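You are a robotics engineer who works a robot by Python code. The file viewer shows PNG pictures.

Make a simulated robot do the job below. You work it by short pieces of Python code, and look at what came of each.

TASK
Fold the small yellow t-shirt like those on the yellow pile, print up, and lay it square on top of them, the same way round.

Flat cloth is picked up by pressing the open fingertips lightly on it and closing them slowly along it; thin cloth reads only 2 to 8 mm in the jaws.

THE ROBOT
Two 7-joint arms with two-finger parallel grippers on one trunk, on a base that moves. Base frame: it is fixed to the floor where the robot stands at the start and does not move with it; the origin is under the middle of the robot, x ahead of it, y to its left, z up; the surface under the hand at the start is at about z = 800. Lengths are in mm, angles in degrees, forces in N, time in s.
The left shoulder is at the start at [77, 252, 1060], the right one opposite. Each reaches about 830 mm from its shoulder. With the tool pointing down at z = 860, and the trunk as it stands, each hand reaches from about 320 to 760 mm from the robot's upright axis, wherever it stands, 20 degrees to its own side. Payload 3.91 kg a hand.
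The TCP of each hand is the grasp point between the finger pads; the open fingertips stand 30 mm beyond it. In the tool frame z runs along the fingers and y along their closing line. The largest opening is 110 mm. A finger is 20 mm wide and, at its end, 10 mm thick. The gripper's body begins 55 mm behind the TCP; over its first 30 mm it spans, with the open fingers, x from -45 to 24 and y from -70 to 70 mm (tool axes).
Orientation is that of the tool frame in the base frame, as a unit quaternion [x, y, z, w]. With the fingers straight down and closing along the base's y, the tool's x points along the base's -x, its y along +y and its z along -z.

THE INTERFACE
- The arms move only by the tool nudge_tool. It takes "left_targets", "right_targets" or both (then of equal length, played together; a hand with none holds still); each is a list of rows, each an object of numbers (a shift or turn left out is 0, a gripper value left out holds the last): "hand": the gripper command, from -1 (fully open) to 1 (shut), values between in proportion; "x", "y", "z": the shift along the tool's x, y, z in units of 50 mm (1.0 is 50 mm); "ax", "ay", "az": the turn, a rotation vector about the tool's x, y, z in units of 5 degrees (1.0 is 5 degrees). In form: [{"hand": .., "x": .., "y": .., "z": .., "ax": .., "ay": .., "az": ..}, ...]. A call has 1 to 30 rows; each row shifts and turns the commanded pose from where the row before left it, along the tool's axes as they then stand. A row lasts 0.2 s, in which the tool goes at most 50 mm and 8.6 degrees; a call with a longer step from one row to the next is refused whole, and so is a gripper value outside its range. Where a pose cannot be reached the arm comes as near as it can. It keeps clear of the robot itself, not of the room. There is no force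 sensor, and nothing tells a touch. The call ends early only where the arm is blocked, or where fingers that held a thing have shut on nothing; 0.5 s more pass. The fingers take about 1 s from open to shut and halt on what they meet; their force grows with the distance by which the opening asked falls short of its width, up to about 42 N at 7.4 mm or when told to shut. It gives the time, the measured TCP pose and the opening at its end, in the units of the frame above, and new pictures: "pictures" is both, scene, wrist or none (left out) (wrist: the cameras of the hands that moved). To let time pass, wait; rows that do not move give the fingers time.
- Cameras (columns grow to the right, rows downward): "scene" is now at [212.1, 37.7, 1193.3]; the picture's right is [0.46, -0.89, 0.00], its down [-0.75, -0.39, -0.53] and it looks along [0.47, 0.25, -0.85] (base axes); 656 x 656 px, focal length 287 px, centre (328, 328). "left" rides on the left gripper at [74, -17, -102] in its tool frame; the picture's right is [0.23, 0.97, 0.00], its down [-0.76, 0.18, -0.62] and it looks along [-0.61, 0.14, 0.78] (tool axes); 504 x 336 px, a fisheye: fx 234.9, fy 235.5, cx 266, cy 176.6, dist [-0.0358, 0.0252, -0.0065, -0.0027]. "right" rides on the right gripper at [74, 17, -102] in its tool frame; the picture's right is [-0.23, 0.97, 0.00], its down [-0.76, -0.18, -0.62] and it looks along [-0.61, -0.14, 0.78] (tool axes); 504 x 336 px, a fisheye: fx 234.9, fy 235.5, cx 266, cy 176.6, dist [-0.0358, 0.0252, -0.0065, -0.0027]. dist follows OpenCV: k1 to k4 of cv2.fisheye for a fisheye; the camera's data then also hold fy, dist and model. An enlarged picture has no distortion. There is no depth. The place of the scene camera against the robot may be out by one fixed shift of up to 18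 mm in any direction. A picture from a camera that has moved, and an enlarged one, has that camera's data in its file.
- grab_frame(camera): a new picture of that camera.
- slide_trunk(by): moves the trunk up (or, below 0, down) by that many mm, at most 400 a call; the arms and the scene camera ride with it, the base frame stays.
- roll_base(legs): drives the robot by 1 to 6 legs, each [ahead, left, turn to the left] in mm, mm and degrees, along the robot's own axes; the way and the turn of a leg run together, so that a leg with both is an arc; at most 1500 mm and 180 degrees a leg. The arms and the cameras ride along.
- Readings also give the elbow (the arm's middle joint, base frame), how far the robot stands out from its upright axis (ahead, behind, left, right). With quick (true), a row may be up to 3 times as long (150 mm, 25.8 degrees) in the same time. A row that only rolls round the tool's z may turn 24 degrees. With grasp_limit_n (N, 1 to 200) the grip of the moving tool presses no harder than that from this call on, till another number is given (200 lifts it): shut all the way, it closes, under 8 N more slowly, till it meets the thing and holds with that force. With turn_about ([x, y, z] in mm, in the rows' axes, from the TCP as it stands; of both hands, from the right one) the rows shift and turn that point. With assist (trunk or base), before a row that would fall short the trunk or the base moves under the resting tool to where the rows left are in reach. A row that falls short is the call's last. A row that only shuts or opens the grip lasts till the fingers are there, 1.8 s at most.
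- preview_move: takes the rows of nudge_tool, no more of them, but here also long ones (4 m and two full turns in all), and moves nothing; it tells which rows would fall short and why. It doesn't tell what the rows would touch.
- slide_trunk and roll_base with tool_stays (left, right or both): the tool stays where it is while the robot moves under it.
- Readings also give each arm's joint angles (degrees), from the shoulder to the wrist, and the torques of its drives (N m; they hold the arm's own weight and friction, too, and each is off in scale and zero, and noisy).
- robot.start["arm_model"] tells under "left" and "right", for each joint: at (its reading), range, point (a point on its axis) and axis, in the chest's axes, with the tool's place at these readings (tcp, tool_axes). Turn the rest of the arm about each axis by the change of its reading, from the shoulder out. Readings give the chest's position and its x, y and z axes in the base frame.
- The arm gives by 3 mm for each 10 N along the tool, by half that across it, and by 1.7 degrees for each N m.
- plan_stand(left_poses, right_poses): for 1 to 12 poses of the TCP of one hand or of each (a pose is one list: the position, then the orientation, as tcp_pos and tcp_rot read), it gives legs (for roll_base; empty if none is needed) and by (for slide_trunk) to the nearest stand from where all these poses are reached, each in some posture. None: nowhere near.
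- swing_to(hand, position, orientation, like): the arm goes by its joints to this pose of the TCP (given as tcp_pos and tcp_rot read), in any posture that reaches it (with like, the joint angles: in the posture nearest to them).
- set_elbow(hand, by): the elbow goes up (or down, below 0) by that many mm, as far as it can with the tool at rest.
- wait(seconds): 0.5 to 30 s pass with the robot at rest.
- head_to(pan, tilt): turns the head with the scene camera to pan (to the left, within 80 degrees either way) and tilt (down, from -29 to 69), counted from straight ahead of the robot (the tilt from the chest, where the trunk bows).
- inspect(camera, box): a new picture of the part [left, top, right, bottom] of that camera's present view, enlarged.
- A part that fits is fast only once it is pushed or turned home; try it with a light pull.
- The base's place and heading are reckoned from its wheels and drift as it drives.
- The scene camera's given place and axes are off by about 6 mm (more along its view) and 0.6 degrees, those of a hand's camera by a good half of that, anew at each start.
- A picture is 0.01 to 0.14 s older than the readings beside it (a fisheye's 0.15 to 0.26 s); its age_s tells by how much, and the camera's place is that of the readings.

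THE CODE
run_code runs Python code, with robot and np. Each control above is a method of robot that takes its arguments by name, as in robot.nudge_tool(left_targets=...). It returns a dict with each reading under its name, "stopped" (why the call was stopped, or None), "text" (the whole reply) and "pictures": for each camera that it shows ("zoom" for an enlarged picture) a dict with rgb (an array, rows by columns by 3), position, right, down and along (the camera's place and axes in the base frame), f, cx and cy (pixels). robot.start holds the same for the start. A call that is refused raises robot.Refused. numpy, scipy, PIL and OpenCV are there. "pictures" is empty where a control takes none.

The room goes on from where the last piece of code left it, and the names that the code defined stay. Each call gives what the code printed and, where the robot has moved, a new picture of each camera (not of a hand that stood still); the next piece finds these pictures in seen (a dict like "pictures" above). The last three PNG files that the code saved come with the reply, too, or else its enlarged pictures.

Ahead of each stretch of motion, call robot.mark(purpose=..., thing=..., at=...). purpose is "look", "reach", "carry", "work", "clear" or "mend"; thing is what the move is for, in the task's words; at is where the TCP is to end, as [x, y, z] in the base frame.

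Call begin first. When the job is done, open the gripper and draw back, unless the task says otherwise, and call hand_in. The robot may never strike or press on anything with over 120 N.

Request:
begin()

```text
The code runs in /workdir/runs/start0.
time_s: 0.0
left_tcp_pos: [431.3, 250.2, 1139.9]
left_tcp_rot: [0.0, 1.0, -0.002, 0.004]
left_grip_width: 110.0
left_joint angles: [163.4, 48.9, -94.7, 103.4, 123.0, -108.2, 58.9]
left_joint torques: [14.64, -3.86, 9.77, -2.84, -0.01, 0.07, -0.05]
left_elbow: [260.9, 483.0, 1216.1]
right_tcp_pos: [418.9, -100.4, 1058.1]
right_tcp_rot: [0.0, 1.0, 0.001, 0.002]
right_grip_width: 110.0
right_joint angles: [147.3, 30.7, -85.2, 109.8, -63.9, 98.4, -98.0]
right_joint torques: [16.74, -0.97, 8.61, -2.72, 0.08, 0.17, -0.01]
right_elbow: [350.1, -396.1, 1188.8]
trunk travel left (down, up): [-323.0, 192.0]
robot x, y, heading: [1.1, -2.4, 0.1]
stands out: [480.0, 310.0, 550.0, 460.0]
chest position: [60.5, -0.0, 1070.5]
chest axes: [[0.8444, 0.0, -0.5357], [0.0, 1.0, 0.0], [0.5357, 0.0, 0.8444]]
head pan, tilt: [27.4, 57.8]
at 0 s; pictures: scene, right, left
```

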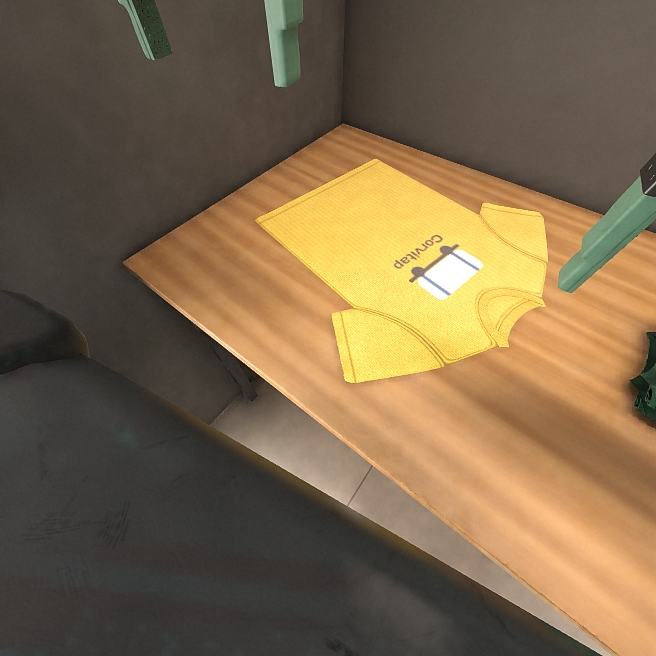

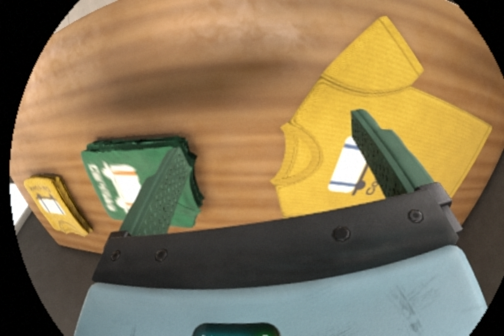

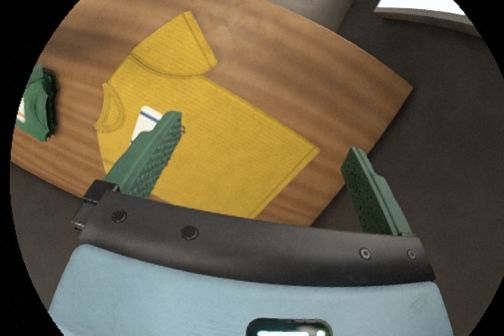

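```python
import numpy as np, cv2
from PIL import Image
print(robot.start.keys())
print({k:(v if k!='rgb' else v.shape) for k,v in robot.start['pictures']['scene'].items()})
print({k:(v if k!='rgb' else v.shape) for k,v in robot.start['pictures']['left'].items()})
print(robot.start['arm_model'])
S0=robot.start['pictures']['scene']
z0=robot.inspect(camera='scene',box=[230,110,570,450])['pictures']['zoom']
Image.fromarray(z0['rgb']).save('z0.png')
robot.mark(purpose='look',thing='yellow pile',at=[419,-100,1058])
r=robot.head_to(pan=-45,tilt=50)
print(r['text'])
S1=r['pictures']['scene']
```

```text
dict_keys(['stopped', 'text', 'time_s', 'left_tcp_pos', 'left_tcp_rot', 'left_grip_width', 'left_joint angles', 'left_joint torques', 'left_elbow', 'right_tcp_pos', 'right_tcp_rot', 'right_grip_width', 'right_joint angles', 'right_joint torques', 'right_elbow', 'trunk travel left (down, up)', 'robot x, y, heading', 'stands out', 'chest position', 'chest axes', 'head pan, tilt', 'pictures', 'arm_model'])
{'position': array([ 212.1,   37.7, 1193.3]), 'right': array([ 0.4606, -0.8876,  0.    ]), 'down': array([-0.7511, -0.3898, -0.5328]), 'along': array([ 0.4729,  0.2454, -0.8463]), 'f': 286.6, 'cx': 328.0, 'cy': 328.0, 'age_s': 0.031, 'rgb': (656, 656, 3)}
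{'position': array([ 356. ,  233.3, 1240.5]), 'right': array([-0.228 ,  0.9737, -0.0059]), 'down': array([0.7572, 0.1811, 0.6276]), 'along': array([ 0.6121,  0.1385, -0.7785]), 'f': 234.9, 'cx': 266.0, 'cy': 176.6, 'fy': 235.5, 'dist': array([-0.0358,  0.0252, -0.0065, -0.0027]), 'model': 'fisheye', 'age_s': 0.2, 'rgb': (336, 504, 3)}
{'left': {'at': [163.39, 48.88, -94.66, 103.43, 122.96, -108.18, 58.94], 'range': [[-66.0, 170.0], [-23.0, 147.0], [-147.0, 147.0], [2.0, 144.0], [-164.0, 164.0], [-115.0, 115.0], [-172.0, 172.0]], 'point': [[20.0, 182.0, 0.0], [20.0, 252.0, 0.0], [38.8, 327.2, 62.9], [91.4, 483.0, 230.6], [122.6, 420.6, 306.0], [172.9, 250.8, 416.9], [202.7, 250.6, 370.7]], 'axis': [[0.0, -1.0, 0.0], [-0.9583, 0.0, 0.2859], [-0.188, -0.7533, -0.6302], [0.9376, 0.0535, -0.3437], [-0.2409, 0.8125, -0.5308], [-0.7205, -0.5162, -0.4631], [-0.5427, 0.0039, 0.8399]], 'slides': [False, False, False, False, False, False, False], 'tcp': [276.0, 250.1, 257.4], 'tool_axes': [[-0.8399, -0.0003, -0.5427], [0.0019, 1.0, -0.0035], [0.5427, -0.0039, -0.8399]]}, 'right': {'at': [147.28, 30.68, -85.23, 109.83, -63.87, 98.44, -98.01], 'range': [[-66.0, 170.0], [-23.0, 147.0], [-147.0, 147.0], [2.0, 144.0], [-164.0, 164.0], [-115.0, 115.0], [-172.0, 172.0]], 'point': [[20.0, -182.0, 0.0], [20.0, -252.0, 0.0], [66.4, -302.9, 72.2], [180.9, -396.1, 255.0], [199.5, -305.5, 299.8], [206.8, -100.9, 341.4], [236.5, -100.8, 295.1]], 'axis': [[0.0, -1.0, 0.0], [0.8413, 0.0, -0.5405], [0.4649, -0.5102, 0.7236], [-0.8613, -0.0715, 0.503], [0.0351, 0.9793, 0.1993], [-0.8343, 0.1385, -0.5336], [0.539, 0.0023, -0.8423]], 'slides': [False, False, False, False, False, False, False], 'tcp': [309.3, -100.5, 181.4], 'tool_axes': [[-0.8423, -0.0009, -0.539], [-0.002, 1.0, 0.0015], [0.539, 0.0023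, -0.8423]]}}
time_s: 1.8
left_tcp_pos: [431.3, 250.2, 1139.9]
left_tcp_rot: [0.0, 1.0, -0.002, 0.004]
left_grip_width: 110.0
left_joint angles: [163.4, 48.9, -94.7, 103.4, 123.0, -108.2, 58.9]
left_joint torques: [14.66, -3.46, 9.87, -2.87, -0.02, 0.04, -0.02]
left_elbow: [260.9, 483.0, 1216.1]
right_tcp_pos: [418.9, -100.4, 1058.1]
right_tcp_rot: [0.0, 1.0, 0.001, 0.002]
right_grip_width: 110.0
right_joint angles: [147.3, 30.7, -85.2, 109.8, -63.9, 98.4, -98.0]
right_joint torques: [17.1, -0.19, 8.8, -2.14, 0.01, 0.18, -0.04]
right_elbow: [350.1, -396.1, 1188.8]
trunk travel left (down, up): [-323.0, 192.0]
robot x, y, heading: [1.1, -2.4, 0.1]
stands out: [480.0, 310.0, 550.0, 460.0]
chest position: [60.5, -0.0, 1070.5]
chest axes: [[0.8444, 0.0, -0.5357], [0.0, 1.0, 0.0], [0.5357, 0.0, 0.8444]]
head pan, tilt: [-44.9, 49.9]
at 2 s; pictures: scene, z0.png
```

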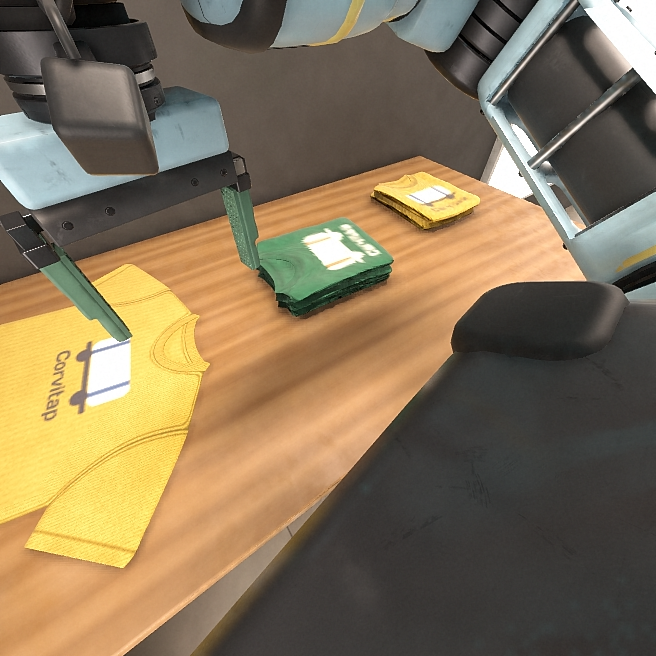

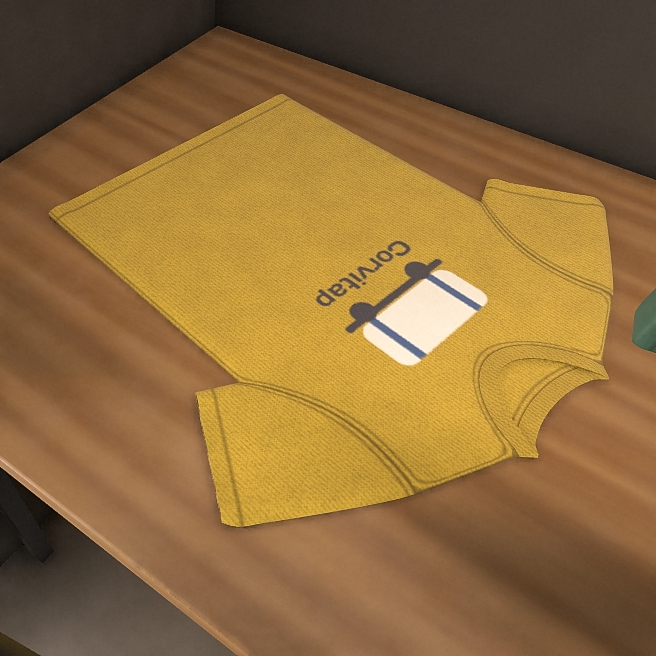

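```python
z1=robot.inspect(camera='scene',box=[360,140,490,270])['pictures']['zoom']
Image.fromarray(z1['rgb']).save('z1.png')
z2=robot.inspect(camera='scene',box=[245,190,405,350])['pictures']['zoom']
Image.fromarray(z2['rgb']).save('z2.png')
z3=robot.inspect(camera='right',box=[10,160,110,250])['pictures']['zoom']
Image.fromarray(z3['rgb']).save('z3.png')
for z in (z1,z2,z3,S1): print({k:(v if k!='rgb' else v.shape) for k,v in z.items()})
```

```text
{'position': array([ 205. ,  -65.2, 1205.3]), 'right': array([-0.7053, -0.7089,  0.    ]), 'down': array([-0.5425,  0.5397, -0.6437]), 'along': array([ 0.4563, -0.454 , -0.7652]), 'f': 1446.3, 'cx': -161.5, 'cy': 948.7, 'age_s': 0.034, 'rgb': (656, 656, 3)}
{'position': array([ 205. ,  -65.2, 1205.3]), 'right': array([-0.7053, -0.7089,  0.    ]), 'down': array([-0.5425,  0.5397, -0.6437]), 'along': array([ 0.4563, -0.454 , -0.7652]), 'f': 1175.1, 'cx': 340.3, 'cy': 565.8, 'age_s': 0.034, 'rgb': (656, 656, 3)}
{'position': array([ 345.9,  -83.9, 1159.9]), 'right': array([0.226 , 0.9741, 0.0025]), 'down': array([ 0.7602, -0.178 ,  0.6248]), 'along': array([ 0.6091, -0.1393, -0.7808]), 'f': 221.3, 'cx': 474.4, 'cy': 29.3, 'age_s': 0.182, 'rgb': (504, 504, 3)}
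{'position': array([ 205. ,  -65.2, 1205.3]), 'right': array([-0.7053, -0.7089,  0.    ]), 'down': array([-0.5425,  0.5397, -0.6437]), 'along': array([ 0.4563, -0.454 , -0.7652]), 'f': 286.6, 'cx': 328.0, 'cy': 328.0, 'age_s': 0.034, 'rgb': (656, 656, 3)}
at 2 s; pictures: z1.png, z2.png, z3.png
```

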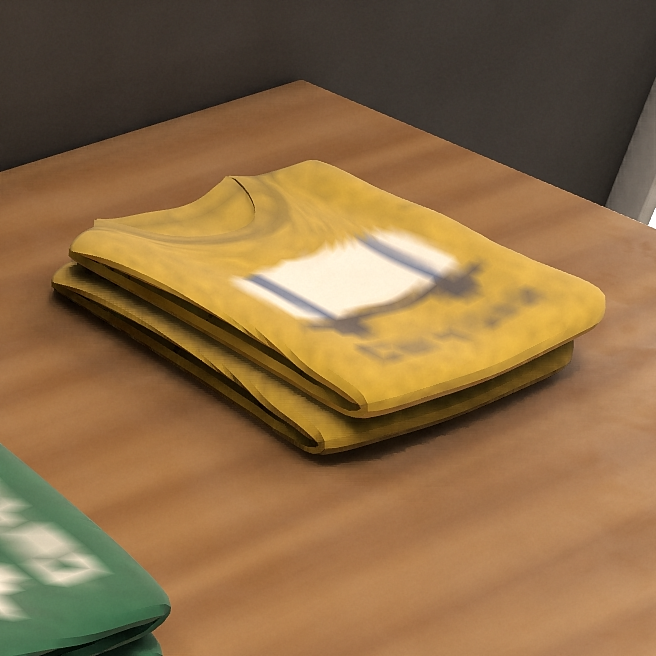

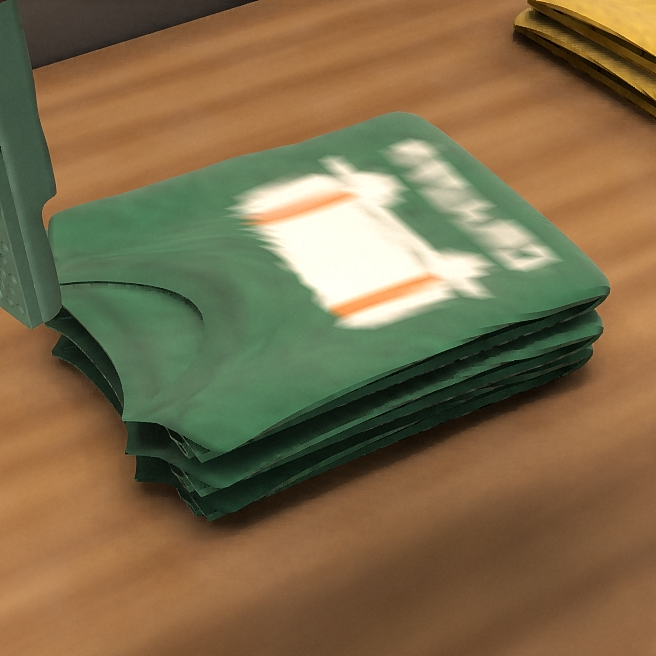

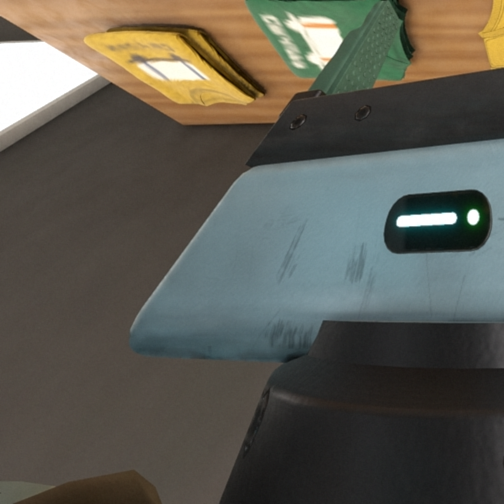

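```python
def ray(c,u,v):
    if c.get('model')=='fisheye':
        K=np.array([[c['f'],0,c['cx']],[0,c['fy'],c['cy']],[0,0,1.]])
        p=cv2.fisheye.undistortPoints(np.array([[[u,v]]],float),K,np.array(c['dist'],float))[0,0]
    else: p=[(u-c['cx'])/c['f'],(v-c['cy'])/c['f']]
    d=p[0]*np.array(c['right'])+p[1]*np.array(c['down'])+np.array(c['along'])
    return d/np.linalg.norm(d)
def onz(c,u,v,z=800):
    d=ray(c,u,v);o=np.array(c['position']);return o+d*(z-o[2])/d[2]
def proj(c,P):
    P=np.asarray(P,float);q=P-np.array(c['position'])
    x=q@np.array(c['right']);y=q@np.array(c['down']);z=q@np.array(c['along'])
    if c.get('model')=='fisheye':
        r=np.hypot(x,y)+1e-9;th=np.arctan2(r,z);k=c['dist']
        td=th*(1+k[0]*th**2+k[1]*th**4+k[2]*th**6+k[3]*th**8)
        u=c['f']*td*x/r+c['cx'];v=c['fy']*td*y/r+c['cy']
        bad=th>1.3
    else:
        u=c['f']*x/z+c['cx'];v=c['f']*y/z+c['cy'];bad=z<=0
    return np.stack([np.where(bad,-1e4,u),np.where(bad,-1e4,v)],-1)
def ortho(c,xr,yr,z=800,s=1.5,grid=50):
    xs=np.arange(xr[1],xr[0],-1/s);ys=np.arange(yr[1],yr[0],-1/s)
    X,Y=np.meshgrid(xs,ys,indexing='ij')
    uv=proj(c,np.stack([X,Y,np.full_like(X,z)],-1)).astype(np.float32)
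    im=cv2.remap(np.ascontiguousarray(c['rgb']),uv[...,0]-.5,uv[...,1]-.5,cv2.INTER_CUBIC)
    if grid:
        ov=im.copy()
        for x in range(int(np.ceil(xr[0]/grid))*grid,int(xr[1])+1,grid):
            r=int(round((xr[1]-x)*s));cv2.line(ov,(0,r),(im.shape[1],r),(0,255,255),1);cv2.putText(im,str(x),(2,r-2),0,.4,(255,255,255),1);cv2.putText(ov,str(x),(2,r-2),0,.4,(255,255,255),1)
        for y in range(int(np.ceil(yr[0]/grid))*grid,int(yr[1])+1,grid):
            k=int(round((yr[1]-y)*s));cv2.line(ov,(k,0),(k,im.shape[0]),(0,255,255),1);cv2.putText(im,str(y),(k+2,12),0,.4,(255,255,255),1);cv2.putText(ov,str(y),(k+2,12),0,.4,(255,255,255),1)
        im=cv2.addWeighted(im,.7,ov,.3,0)
    return im
def save(im,n): Image.fromarray(im).save(n)
def tri(obs):
    A=np.zeros((3,3));b=np.zeros(3)
    for c,u,v in obs:
        d=ray(c,u,v);M=np.eye(3)-np.outer(d,d);A+=M;b+=M@np.array(c['position'])
    P=np.linalg.solve(A,b)
    return P.round(1),[round(float(np.linalg.norm(np.cross(P-np.array(c['position']),ray(c,u,v)))),1) for c,u,v in obs]
L0=robot.start['pictures']['left'];R0=robot.start['pictures']['right']
save(ortho(S0,(200,900),(-150,750),s=1.2),'o0.png')
save(ortho(S1,(200,900),(-1000,250),s=1.0),'o1.png')
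save(ortho(z1,(450,850),(-900,-450),z=835,s=2),'o2.png')
print('near hem',tri([(S0,255.5,220),(L0,319,151),(R0,492,126)]))
print('near sleeve top',tri([(S0,345,382),(L0,190,11),(R0,386,15)]))
print('near sleeve low',tri([(S0,331.5,313),(L0,217,64),(R0,424,70)]))
print('collar near',tri([(S0,508.5,347),(L0,101,83),(R0,281,125),(S1,209,366)]))
print('table corner',tri([(S0,123,263),(L0,413,89)]))
```

```text
near hem (array([587.7, 402.3, 818.1]), [4.5, 4.1, 3.7])
near sleeve top (array([359. ,  92.8, 811.8]), [7.2, 4.1, 5.2])
near sleeve low (array([452.8, 161.2, 816.3]), [5.9, 3.7, 4.5])
collar near (array([ 518.5, -103.3,  813.2]), [5.1, 2.8, 5.9, 2.8])
table corner (array([389.3, 579. , 786.6]), [1.9, 1.9])
at 2 s; pictures: o0.png, o1.png, o2.png
```

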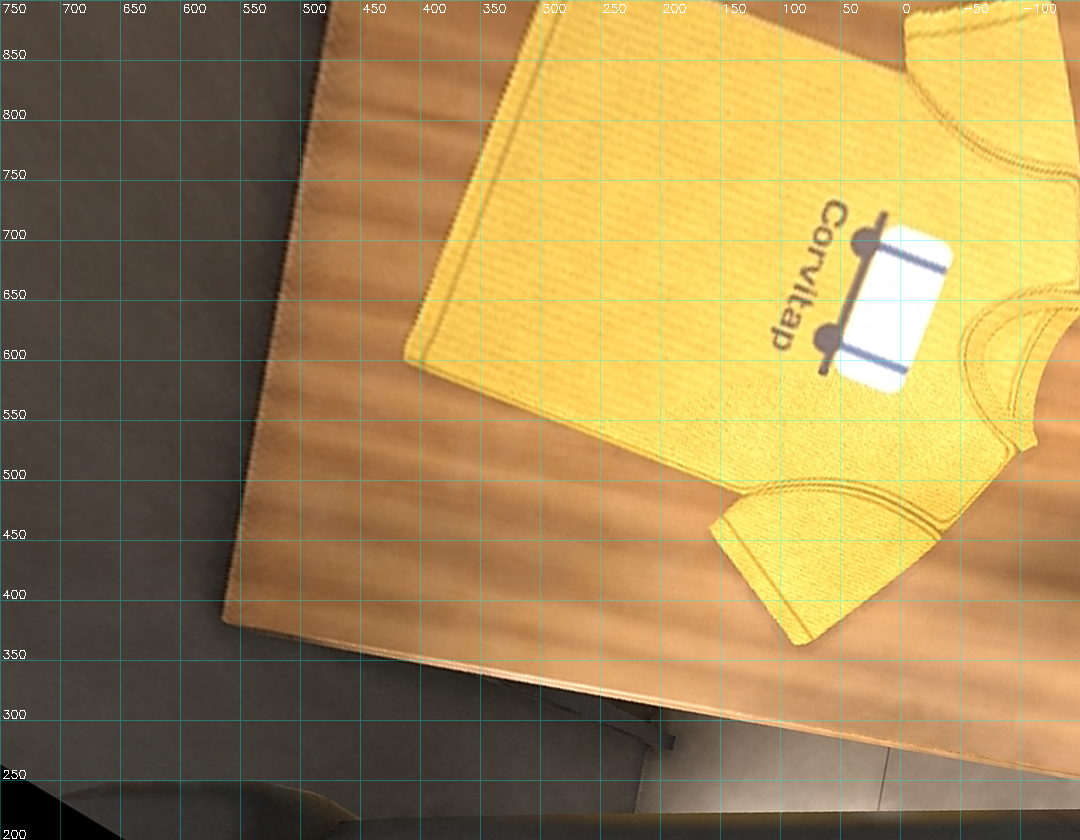

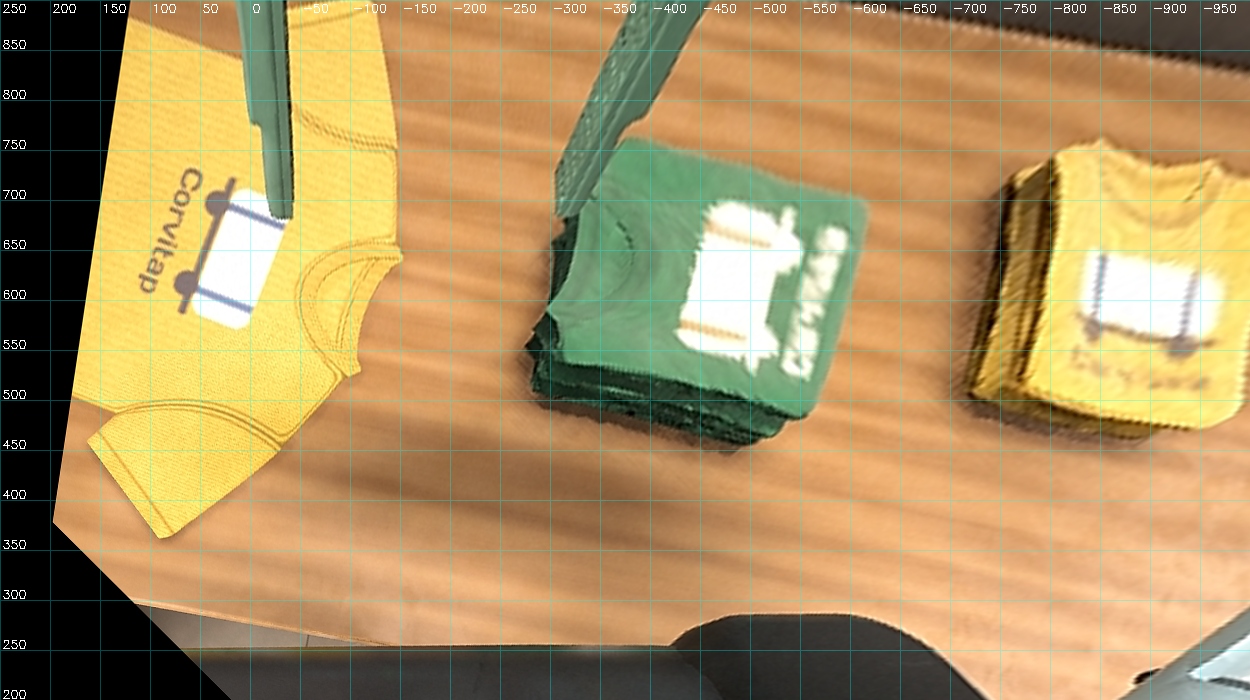

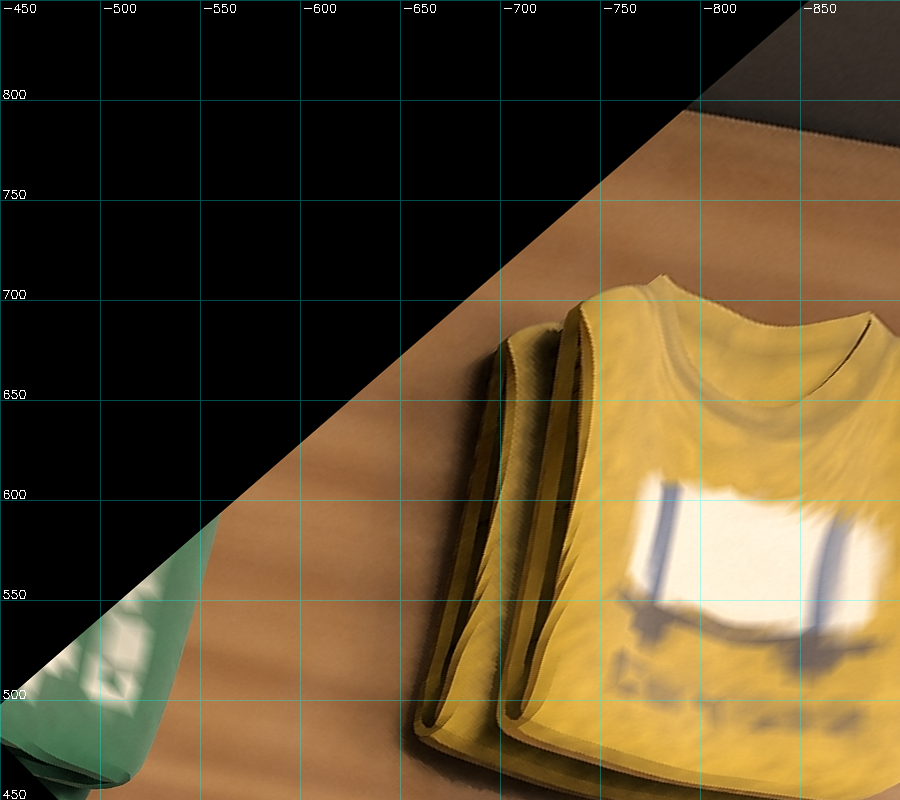

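```python
save(ortho(z0,(300,1100),(-250,600),z=803,s=1.2),'o0.png')
save(ortho(z1,(380,780),(-1000,-600),z=845,s=2.2),'o2.png')
save(ortho(S1,(-100,1200),(-1400,250),s=.7,grid=100),'o1.png')
pts={'hemN':(48,214),'hemF':(283,94),'armpitF':(482,203),'slvF_low':(487,179),'slvF_top':(604,198),'shF':(613,293),'neckF':(603,361),'colF':(609,378),'colN':(537,458),'neckN':(514,456),'shN':(415,493),'slvN_top':(223,527),'slvN_low':(195,393),'armpitN':(240,381)}
W={k:onz(z0,*v,803) for k,v in pts.items()}
for k,v in W.items(): print(k,v.round(0))
for p in [(123,263),(343,124),(600,216),(600,647)]: print(p,onz(S0,*p).round())
for p in [(421,156),(540,206),(120,655),(0,285)]: print(p,onz(S1,*p).round())
```

```text
hemN [596. 410. 803.]
hemF [942. 276. 803.]
armpitF [833.  -6. 803.]
slvF_low [880.  -2. 803.]
slvF_top [ 904. -125.  803.]
shF [ 751. -148.  803.]
neckF [ 657. -149.  803.]
colF [ 639. -155.  803.]
colN [ 527. -112.  803.]
neckN [520. -96. 803.]
shN [452. -34. 803.]
slvN_top [359.  85. 803.]
slvN_low [457. 159. 803.]
armpitN [487. 130. 803.]
(123, 263) [382. 563. 800.]
(343, 124) [1081.  439.  800.]
(600, 216) [ 954. -236.  800.]
(600, 647) [ 232. -244.  800.]
(421, 156) [  797. -1143.   800.]
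(540, 206) [  342. -1062.   800.]
(120, 655) [299. 118. 800.]
(0, 285) [1020.  102.  800.]
at 2 s; pictures: o0.png, o2.png, o1.png
```

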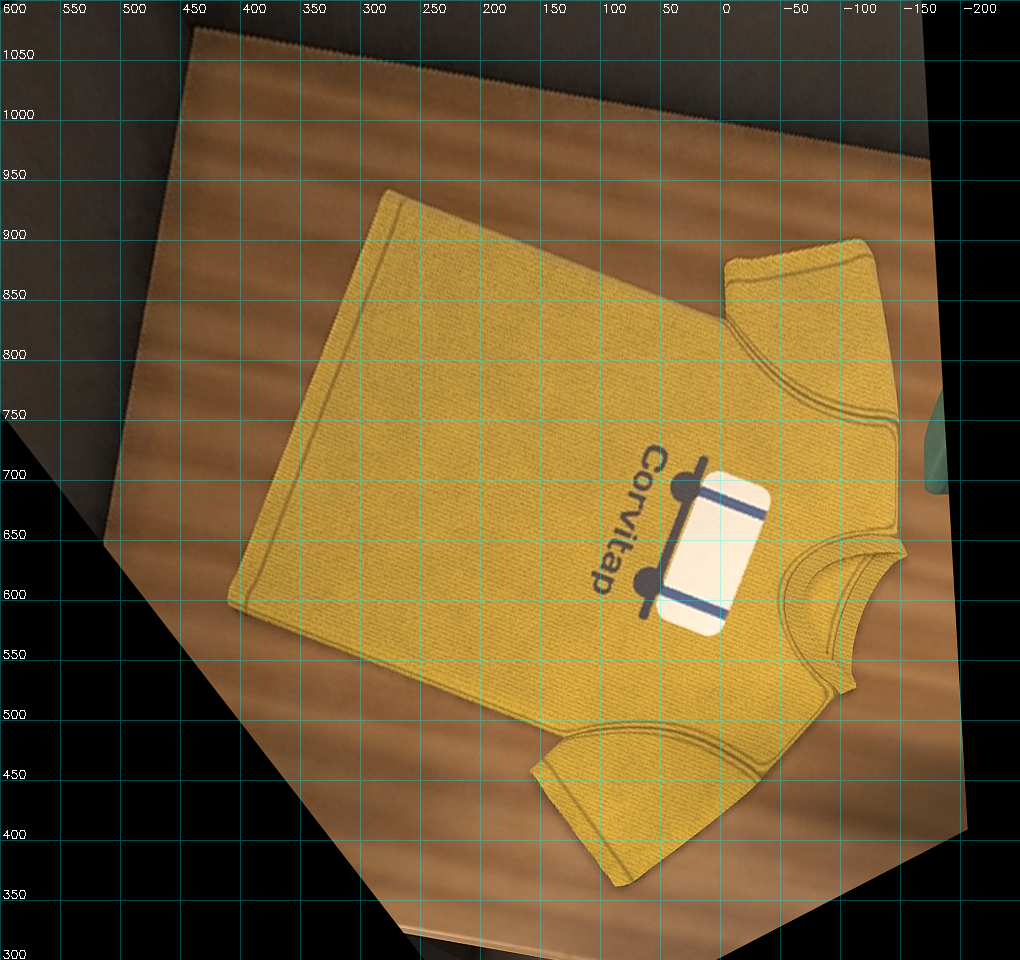

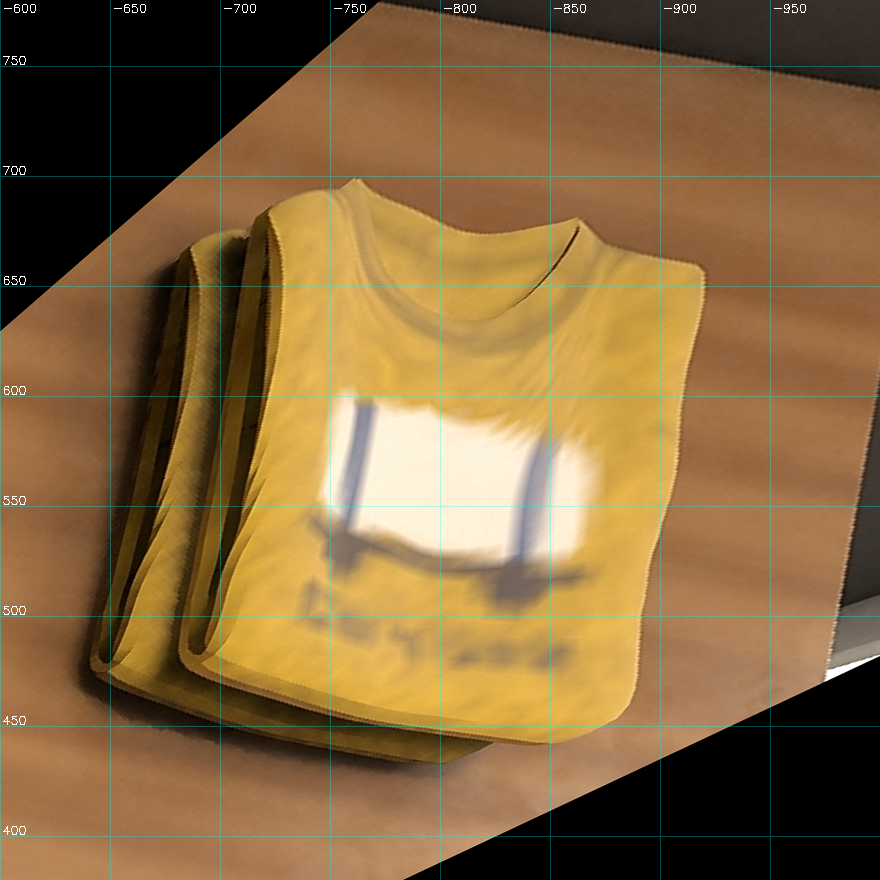

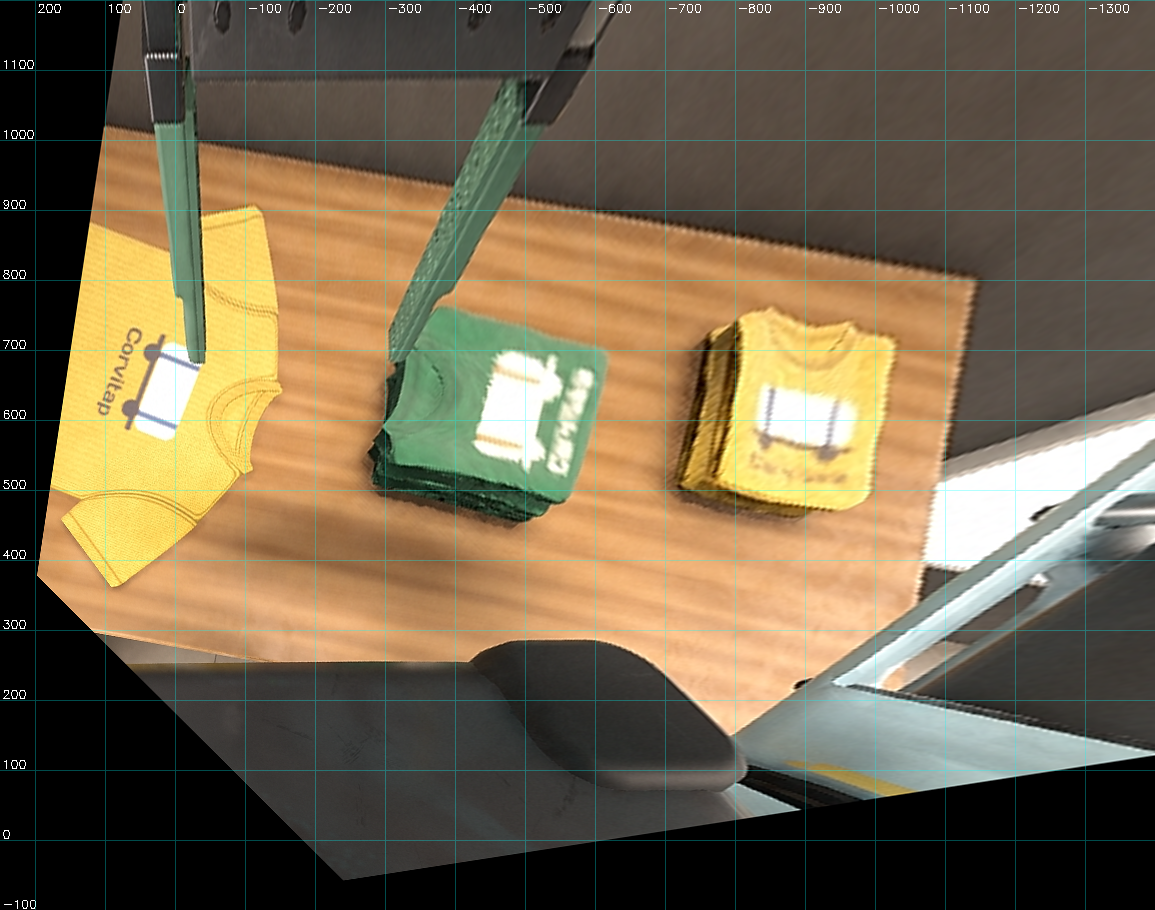

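```python
a=robot.inspect(camera='scene',box=[130,290,240,400])['pictures']['zoom'];save(a['rgb'],'a.png')
b=robot.inspect(camera='scene',box=[20,480,140,600])['pictures']['zoom'];save(b['rgb'],'b.png')
c=robot.inspect(camera='scene',box=[365,165,440,240])['pictures']['zoom'];save(c['rgb'],'c.png')
```

```text
at 2 s; pictures: a.png, b.png, c.png
```

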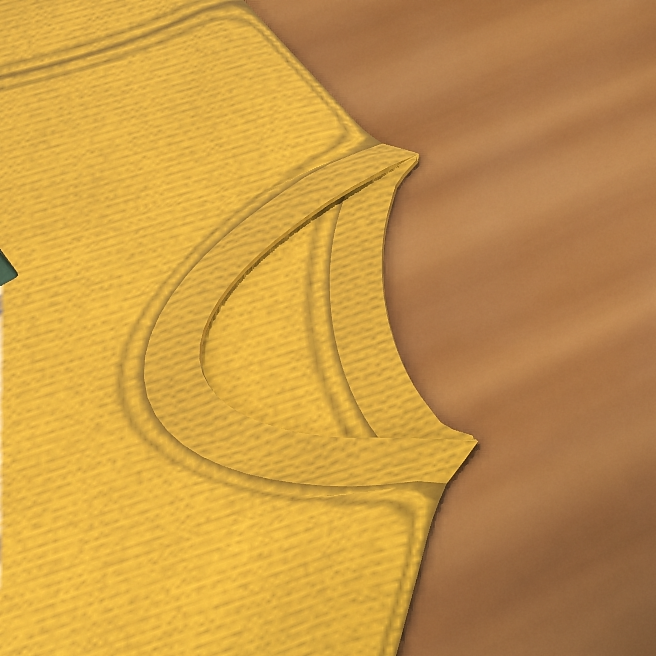

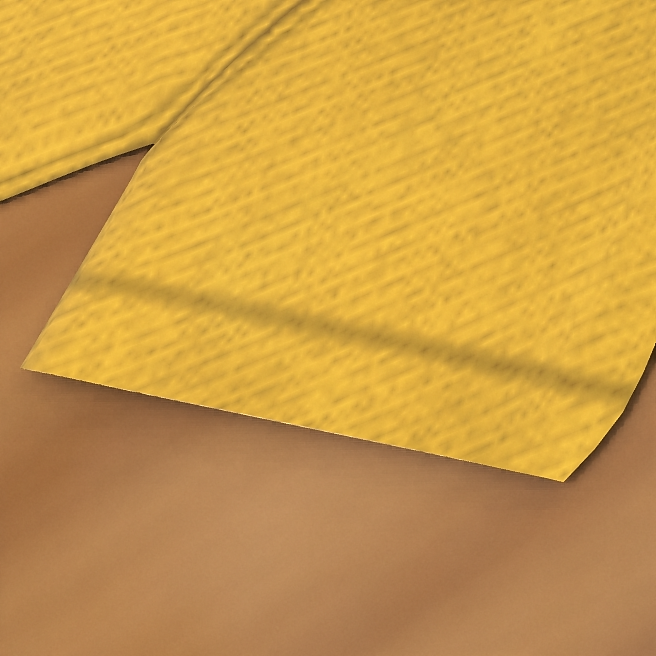

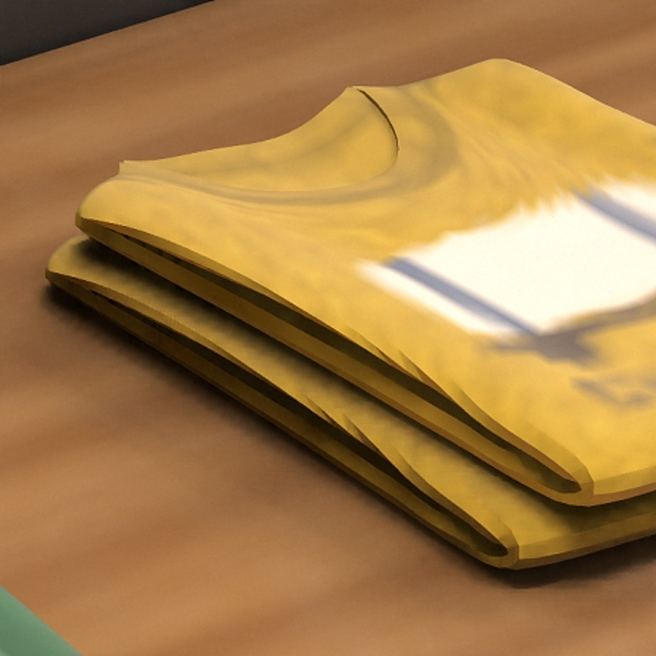

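```python
ang=np.radians(-10.3);EX=np.array([np.cos(ang),np.sin(ang),0]);EY=np.array([-np.sin(ang),np.cos(ang),0])
def TF(P): return np.array([P@EX,P@EY,P[2]]).round(0)
for p in [(210,425),(243,395)]: print('floor/wall',TF(onz(S0,*p,0)))
for p in [(343,124),(345,0)]:
    d=ray(S0,*p);print('corner az',np.degrees(np.arctan2(d[1],d[0])))
for p in [(123,263),(343,124),(600,216),(600,647)]: print(p,TF(onz(S0,*p)))
im=np.clip((S0['rgb']/255.)**.5*255,0,255).astype(np.uint8)
save(cv2.resize(im,None,fx=1.6,fy=1.6,interpolation=cv2.INTER_CUBIC),'a.png')
save(np.hstack([ortho(L0,(300,1000),(-250,600),z=803,s=.9),ortho(R0,(300,1000),(-250,600),z=803,s=.9)]),'b.png')
im=np.clip((L0['rgb']/255.)**.5*255,0,255).astype(np.uint8)
save(cv2.resize(im,None,fx=2,fy=2,interpolation=cv2.INTER_CUBIC),'c.png')
```

```text
floor/wall [136. 629.   0.]
floor/wall [305. 615.   0.]
corner az 24.7871785057931
corner az 25.164672586382466
(123, 263) [275. 622. 800.]
(343, 124) [985. 625. 800.]
(600, 216) [981. -62. 800.]
(600, 647) [ 272. -199.  800.]
at 2 s; pictures: a.png, b.png, c.png
```

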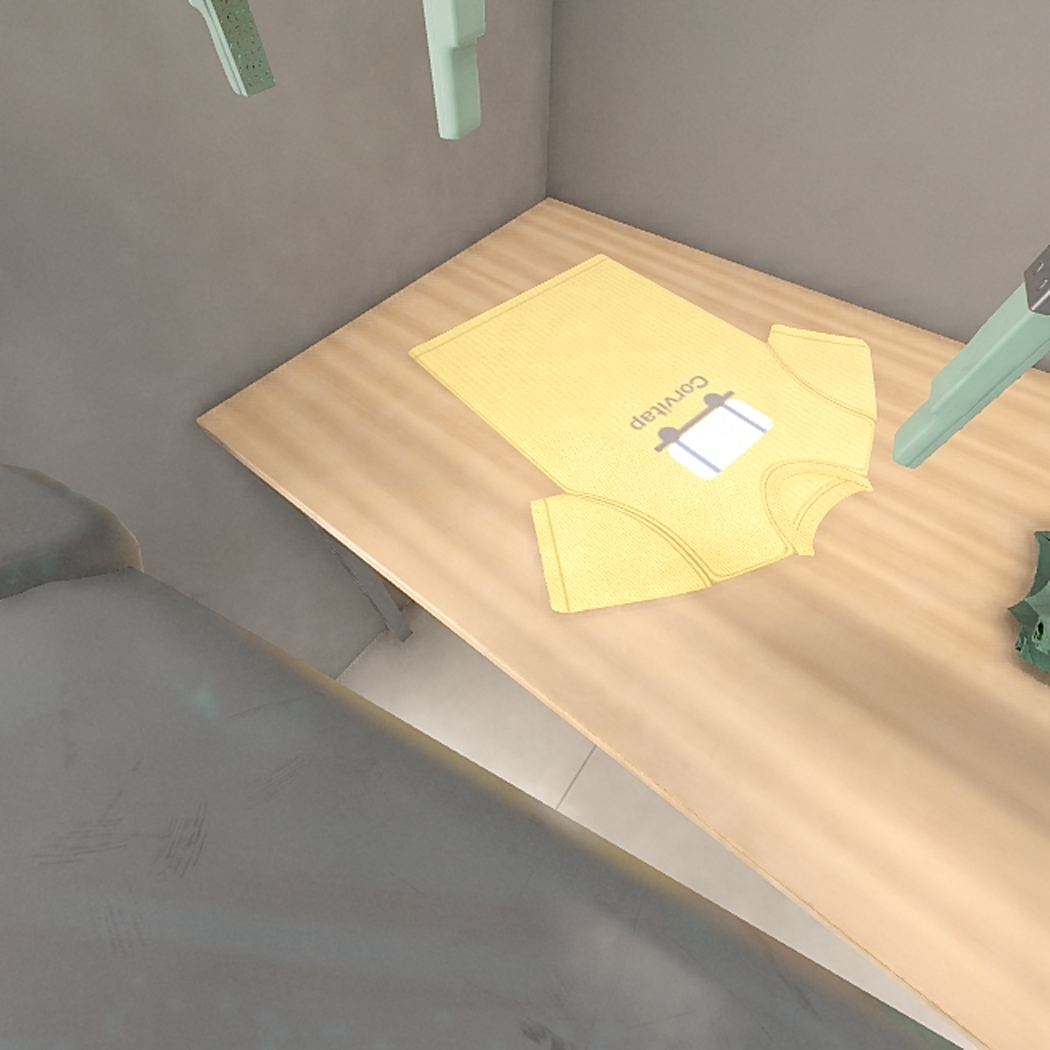

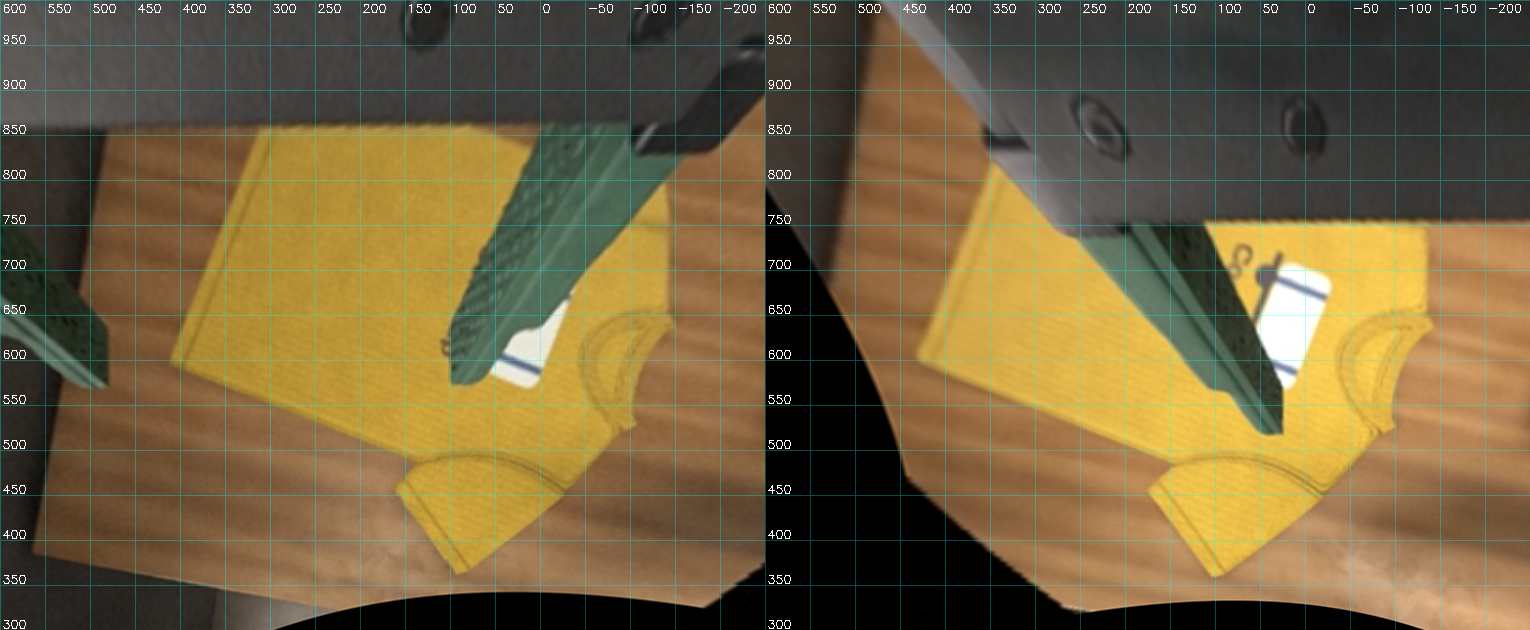

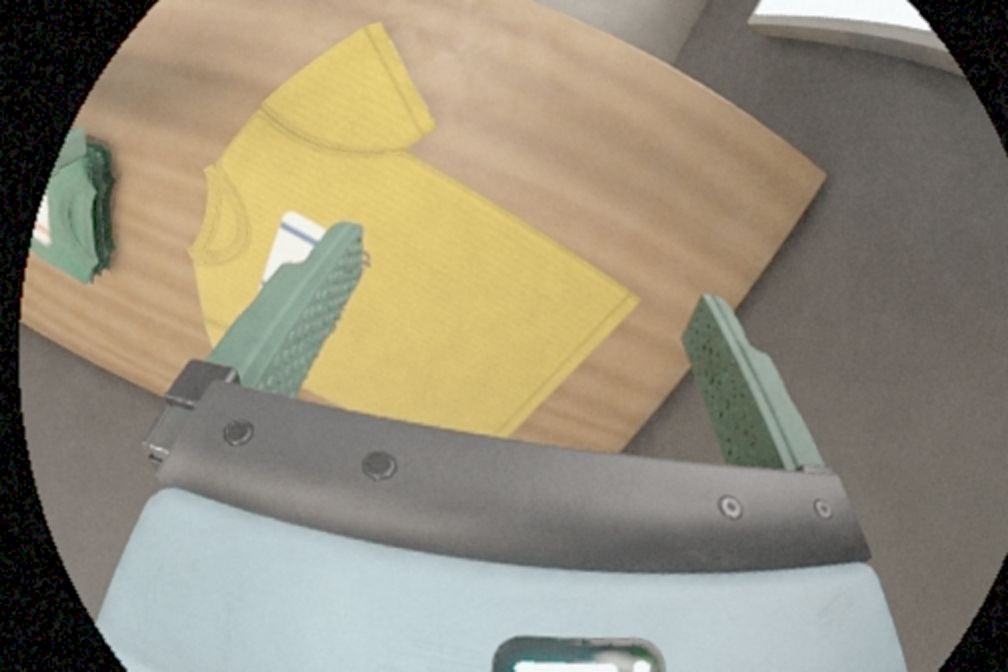

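```python
from scipy.spatial.transform import Rotation as Rot, Slerp
EZ=np.array([0,0,1.])
def B(X,Y,z): return X*EX+Y*EY+z*EZ
def T(P): P=np.asarray(P,float);return np.array([P@EX,P@EY,P[2]])
RT=Rot.from_euler('z',ang)
def ori(yaw,lean=0,side=0):
    # table frame: yaw = direction of tool x (deg); lean = wrist leans toward +tool y (deg) ; side = wrist leans toward +tool x
    c,s=np.cos(np.radians(yaw)),np.sin(np.radians(yaw))
    x=np.array([c,s,0]);z=np.array([0,0,-1.]);y=np.cross(z,x)
    R0_=Rot.from_matrix(np.stack([x,y,z],1))
    return RT*R0_*Rot.from_euler('x',lean,degrees=True)*Rot.from_euler('y',-side,degrees=True)
state=r
def pose(h,st=None):
    st=st or state
    return np.array(st[h+'_tcp_pos'],float),Rot.from_quat(st[h+'_tcp_rot'])
def rows_from(p,R,path):
    rows=[]
    for it in path:
        q,Q=it[0],it[1]
        d=R.inv().apply(q-p)/50;w=np.degrees((R.inv()*Q).as_rotvec())/5
        row=dict(x=float(d[0]),y=float(d[1]),z=float(d[2]),ax=float(w[0]),ay=float(w[1]),az=float(w[2]))
        if len(it)>2 and it[2] is not None: row['hand']=float(np.clip(1-it[2]/55,-1,1))
        rows.append(row);p,R=q,Q
    return rows
o=ori(90,20);print(np.round((RT.inv()*o).as_matrix(),2))
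pl=[(B(595,474,900),ori(79)),(B(595,474,830),ori(79)),(B(590,385,1020),ori(90)),(B(390,385,840),ori(90,-20))]
pr=[(B(509,32,900),ori(79)),(B(509,32,830),ori(79)),(B(590,-65,1020),ori(90)),(B(390,-65,840),ori(90,-20))]
pv=robot.preview_move(left_targets=rows_from(*pose('left'),pl),right_targets=rows_from(*pose('right'),pr))
print(pv)
```

```text
[[-0.    0.94 -0.34]
 [ 1.   -0.   -0.  ]
 [-0.   -0.34 -0.94]]
{'stopped': None, 'text': 'every row is in reach', 'every row is in reach': '', 'pictures': {}}
at 2 s; pictures: scene
```

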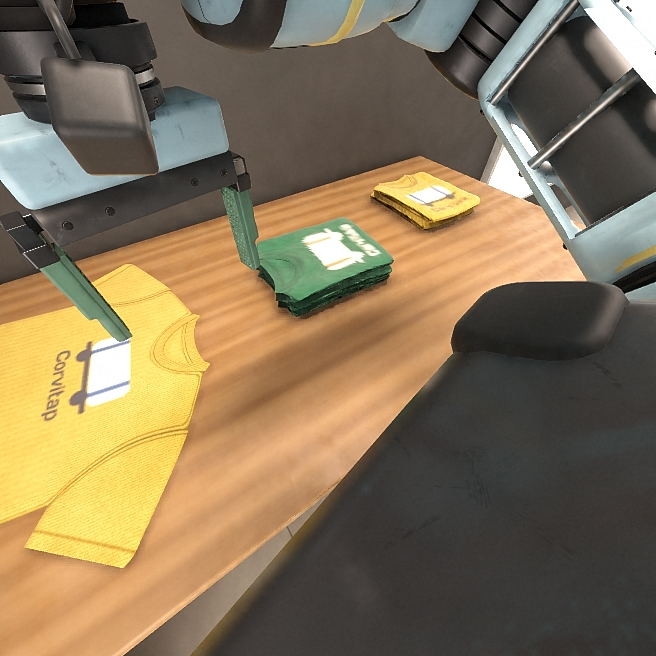

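```python
from scipy.optimize import least_squares
AM=robot.start['arm_model']
def fk(h,q):
    m=AM[h];Rm=np.eye(3);t=np.zeros(3);pts=[]
    for i in range(7):
        p=np.array(m['point'][i]);a=np.array(m['axis'][i]);a=a/np.linalg.norm(a)
        pts.append((Rm@p+t,Rm@a))
        Ri=Rot.from_rotvec(a*np.radians(q[i]-m['at'][i])).as_matrix()
        t=t+Rm@(p-Ri@p);Rm=Rm@Ri
    return Rm@np.array(m['tcp'])+t,Rm@np.array(m['tool_axes']).T,pts
def chest(st): return np.array(st['chest position']),np.array(st['chest axes']).T
def ik_min(h,P,Q,C,q0,n=12):
    c,A=C;q=np.array(q0,float);p0,R0_,_=fk(h,q);Pt=A.T@(P-c);Rt=Rot.from_matrix(A.T@Q.as_matrix())
    sl=Slerp([0,1],Rot.concatenate([Rot.from_matrix(R0_),Rt]));lo,hi=np.array(AM[h]['range']).T
    for u in np.linspace(0,1,n+1)[1:]:
        pp=p0+(Pt-p0)*u;RR=sl(u);qq=q.copy()
        def f(x):
            p,R_,_=fk(h,x);return np.r_[p-pp,300*(Rot.from_matrix(R_)*RR.inv()).as_rotvec(),.05*(x-qq)]
        q=least_squares(f,np.clip(q,lo+1.01,hi-1.01),bounds=(lo+1,hi-1)).x
    p,R_,pts=fk(h,q)
    return q,np.linalg.norm(p-Pt),c+A@pts[3][0]
C0=chest(state)
def moved(C,X,Y,turn):
    Rz=Rot.from_euler('z',turn,degrees=True).as_matrix();return Rz@C[0]+B(X,Y,0),Rz@C[1]
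for name,C in [('now',C0),('square',moved(C0,0,0,-10.3)),('sq-50',moved(C0,0,-50,-10.3))]:
    print(name)
    for h,pp in (('left',pl+[(B(595,385,830),ori(90)),(B(400,385,1020),ori(90)),(B(590,385,840),ori(90,20))]),('right',pr+[(B(595,-65,830),ori(90)),(B(400,-65,1020),ori(90)),(B(590,-65,840),ori(90,20))])):
        q=state[h+'_joint angles']
        for P,Q in pp:
            q,e,el=ik_min(h,P,Q,C,q,5);print(h,T(P).round(),q.round(),round(e),T(el).round())
```

```text
now
left [595. 474. 900.] [129.  35. -99.  51.  98. -89. -95.] 0 [ 286.  475. 1090.]
left [595. 474. 830.] [ 123.   34. -100.   51.   97.  -82.  -95.] 0 [ 289.  475. 1057.]
left [ 590.  385. 1020.] [ 140.   29.  -97.   57.  102. -100.  -73.] 0 [ 294.  448. 1150.]
left [390. 385. 840.] [ 128.   73. -104.  131.   69.  -69.  -38.] 0 [  98.  589. 1064.]
left [595. 385. 830.] [ 123.   32. -100.   62.   95.  -82.  -70.] 0 [ 299.  462. 1060.]
left [ 400.  385. 1020.] [ 146.   60.  -93.  110.  107. -102.  -48.] 0 [ 158.  561. 1135.]
left [590. 385. 840.] [ 121.   13. -102.   26.  102. -104.  -88.] 0 [ 348.  367. 1047.]
right [509.  32. 900.] [ 140.   20. -107.   97.  -75.   78.    4.] 0 [ 442. -264. 1148.]
right [509.  32. 830.] [ 134.   19. -111.   96.  -81.   72.    5.] 0 [ 450. -257. 1112.]
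right [ 590.  -65. 1020.] [ 147.   30. -103.   83.  -69.   93.  -28.] 0 [ 420. -321. 1183.]
right [390. -65. 840.] [ 137.   32. -114.  142. -112.   81.   32.] 0 [ 434. -334. 1123.]
right [595. -65. 830.] [ 130.   31. -108.   87.  -83.   76.  -25.] 0 [ 442. -324. 1089.]
right [ 400.  -65. 1020.] [153.  39. -95. 123. -62.  89.   3.] 0 [ 390. -373. 1200.]
right [590. -65. 840.] [ 126.   25. -105.   69.  -66.   91.  -38.] 0 [ 450. -290. 1073.]
square
left [595. 474. 900.] [ 133.   55. -102.   68.   97.  -89.  -89.] 0 [ 288.  509. 1092.]
left [595. 474. 830.] [ 126.   55. -104.   68.   96.  -81.  -89.] 0 [ 292.  508. 1066.]
left [ 590.  385. 1020.] [ 144.   49.  -99.   73.  102. -101.  -66.] 0 [ 304.  482. 1145.]
left [390. 385. 840.] [ 132.   92. -109.  138.   68.  -71.  -40.] 0 [  93.  586. 1053.]
left [595. 385. 830.] [ 128.   51. -105.   78.   96.  -80.  -64.] 0 [ 310.  491. 1073.]
left [ 400.  385. 1020.] [ 152.   76.  -95.  118.  108. -107.  -46.] 0 [ 172.  568. 1110.]
left [590. 385. 840.] [ 125.   39. -105.   56.  105. -100.  -74.] 0 [ 355.  439. 1065.]
right [509.  32. 900.] [ 138.    5. -106.   84.  -72.   78.   -4.] 0 [ 401. -252. 1144.]
right [509.  32. 830.] [ 132.    4. -110.   83.  -77.   72.   -3.] 0 [ 408. -246. 1108.]
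right [ 590.  -65. 1020.] [ 145.   12. -101.   67.  -67.   93.  -37.] 0 [ 386. -295. 1182.]
right [390. -65. 840.] [ 138.   21. -113.  133. -110.   75.   25.] 0 [ 390. -343. 1136.]
right [595. -65. 830.] [ 127.   14. -106.   73.  -81.   78.  -33.] 0 [ 407. -302. 1081.]
right [ 400.  -65. 1020.] [150.  26. -93. 113. -63.  88.  -4.] 0 [ 354. -370. 1205.]
right [590. -65. 840.] [ 124.    5. -103.   48.  -67.   96.  -48.] 0 [ 412. -250. 1061.]
sq-50
left [595. 474. 900.] [ 133.   56. -103.   60.   97.  -89.  -98.] 0 [ 287.  461. 1090.]
left [595. 474. 830.] [ 125.   56. -104.   59.   97.  -81.  -98.] 0 [ 290.  460. 1063.]
left [ 590.  385. 1020.] [ 144.   51. -100.   68.  100. -102.  -73.] 0 [ 295.  442. 1142.]
left [390. 385. 840.] [ 134.   99. -109.  133.   71.  -69.  -53.] 0 [  57.  535. 1045.]
left [595. 385. 830.] [ 128.   53. -107.   73.   97.  -79.  -72.] 0 [ 298.  452. 1073.]
left [ 400.  385. 1020.] [ 153.   81.  -96.  114.  105. -110.  -55.] 0 [ 149.  526. 1098.]
left [590. 385. 840.] [ 125.   40. -106.   49.  104. -100.  -82.] 0 [ 350.  396. 1064.]
right [509.  32. 900.] [ 138.   -4. -106.   74.  -70.   79.   -5.] 0 [ 398. -252. 1139.]
right [509.  32. 830.] [ 132.   -5. -110.   74.  -75.   73.   -4.] 0 [ 404. -246. 1103.]
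right [ 590.  -65. 1020.] [ 144.    4. -101.   60.  -67.   93.  -36.] 0 [ 389. -297. 1180.]
right [390. -65. 840.] [ 140.   10. -113.  126. -106.   73.   28.] 0 [ 397. -334. 1150.]
right [595. -65. 830.] [ 127.    6. -106.   66.  -79.   78.  -32.] 0 [ 411. -306. 1079.]
right [ 400.  -65. 1020.] [150.  17. -93. 107. -63.  87.  -1.] 0 [ 367. -372. 1211.]
right [590. -65. 840.] [ 123.   -5. -103.   37.  -66.   97.  -49.] 0 [ 407. -245. 1054.]
at 2 s; pictures: none, as the robot has not moved
```

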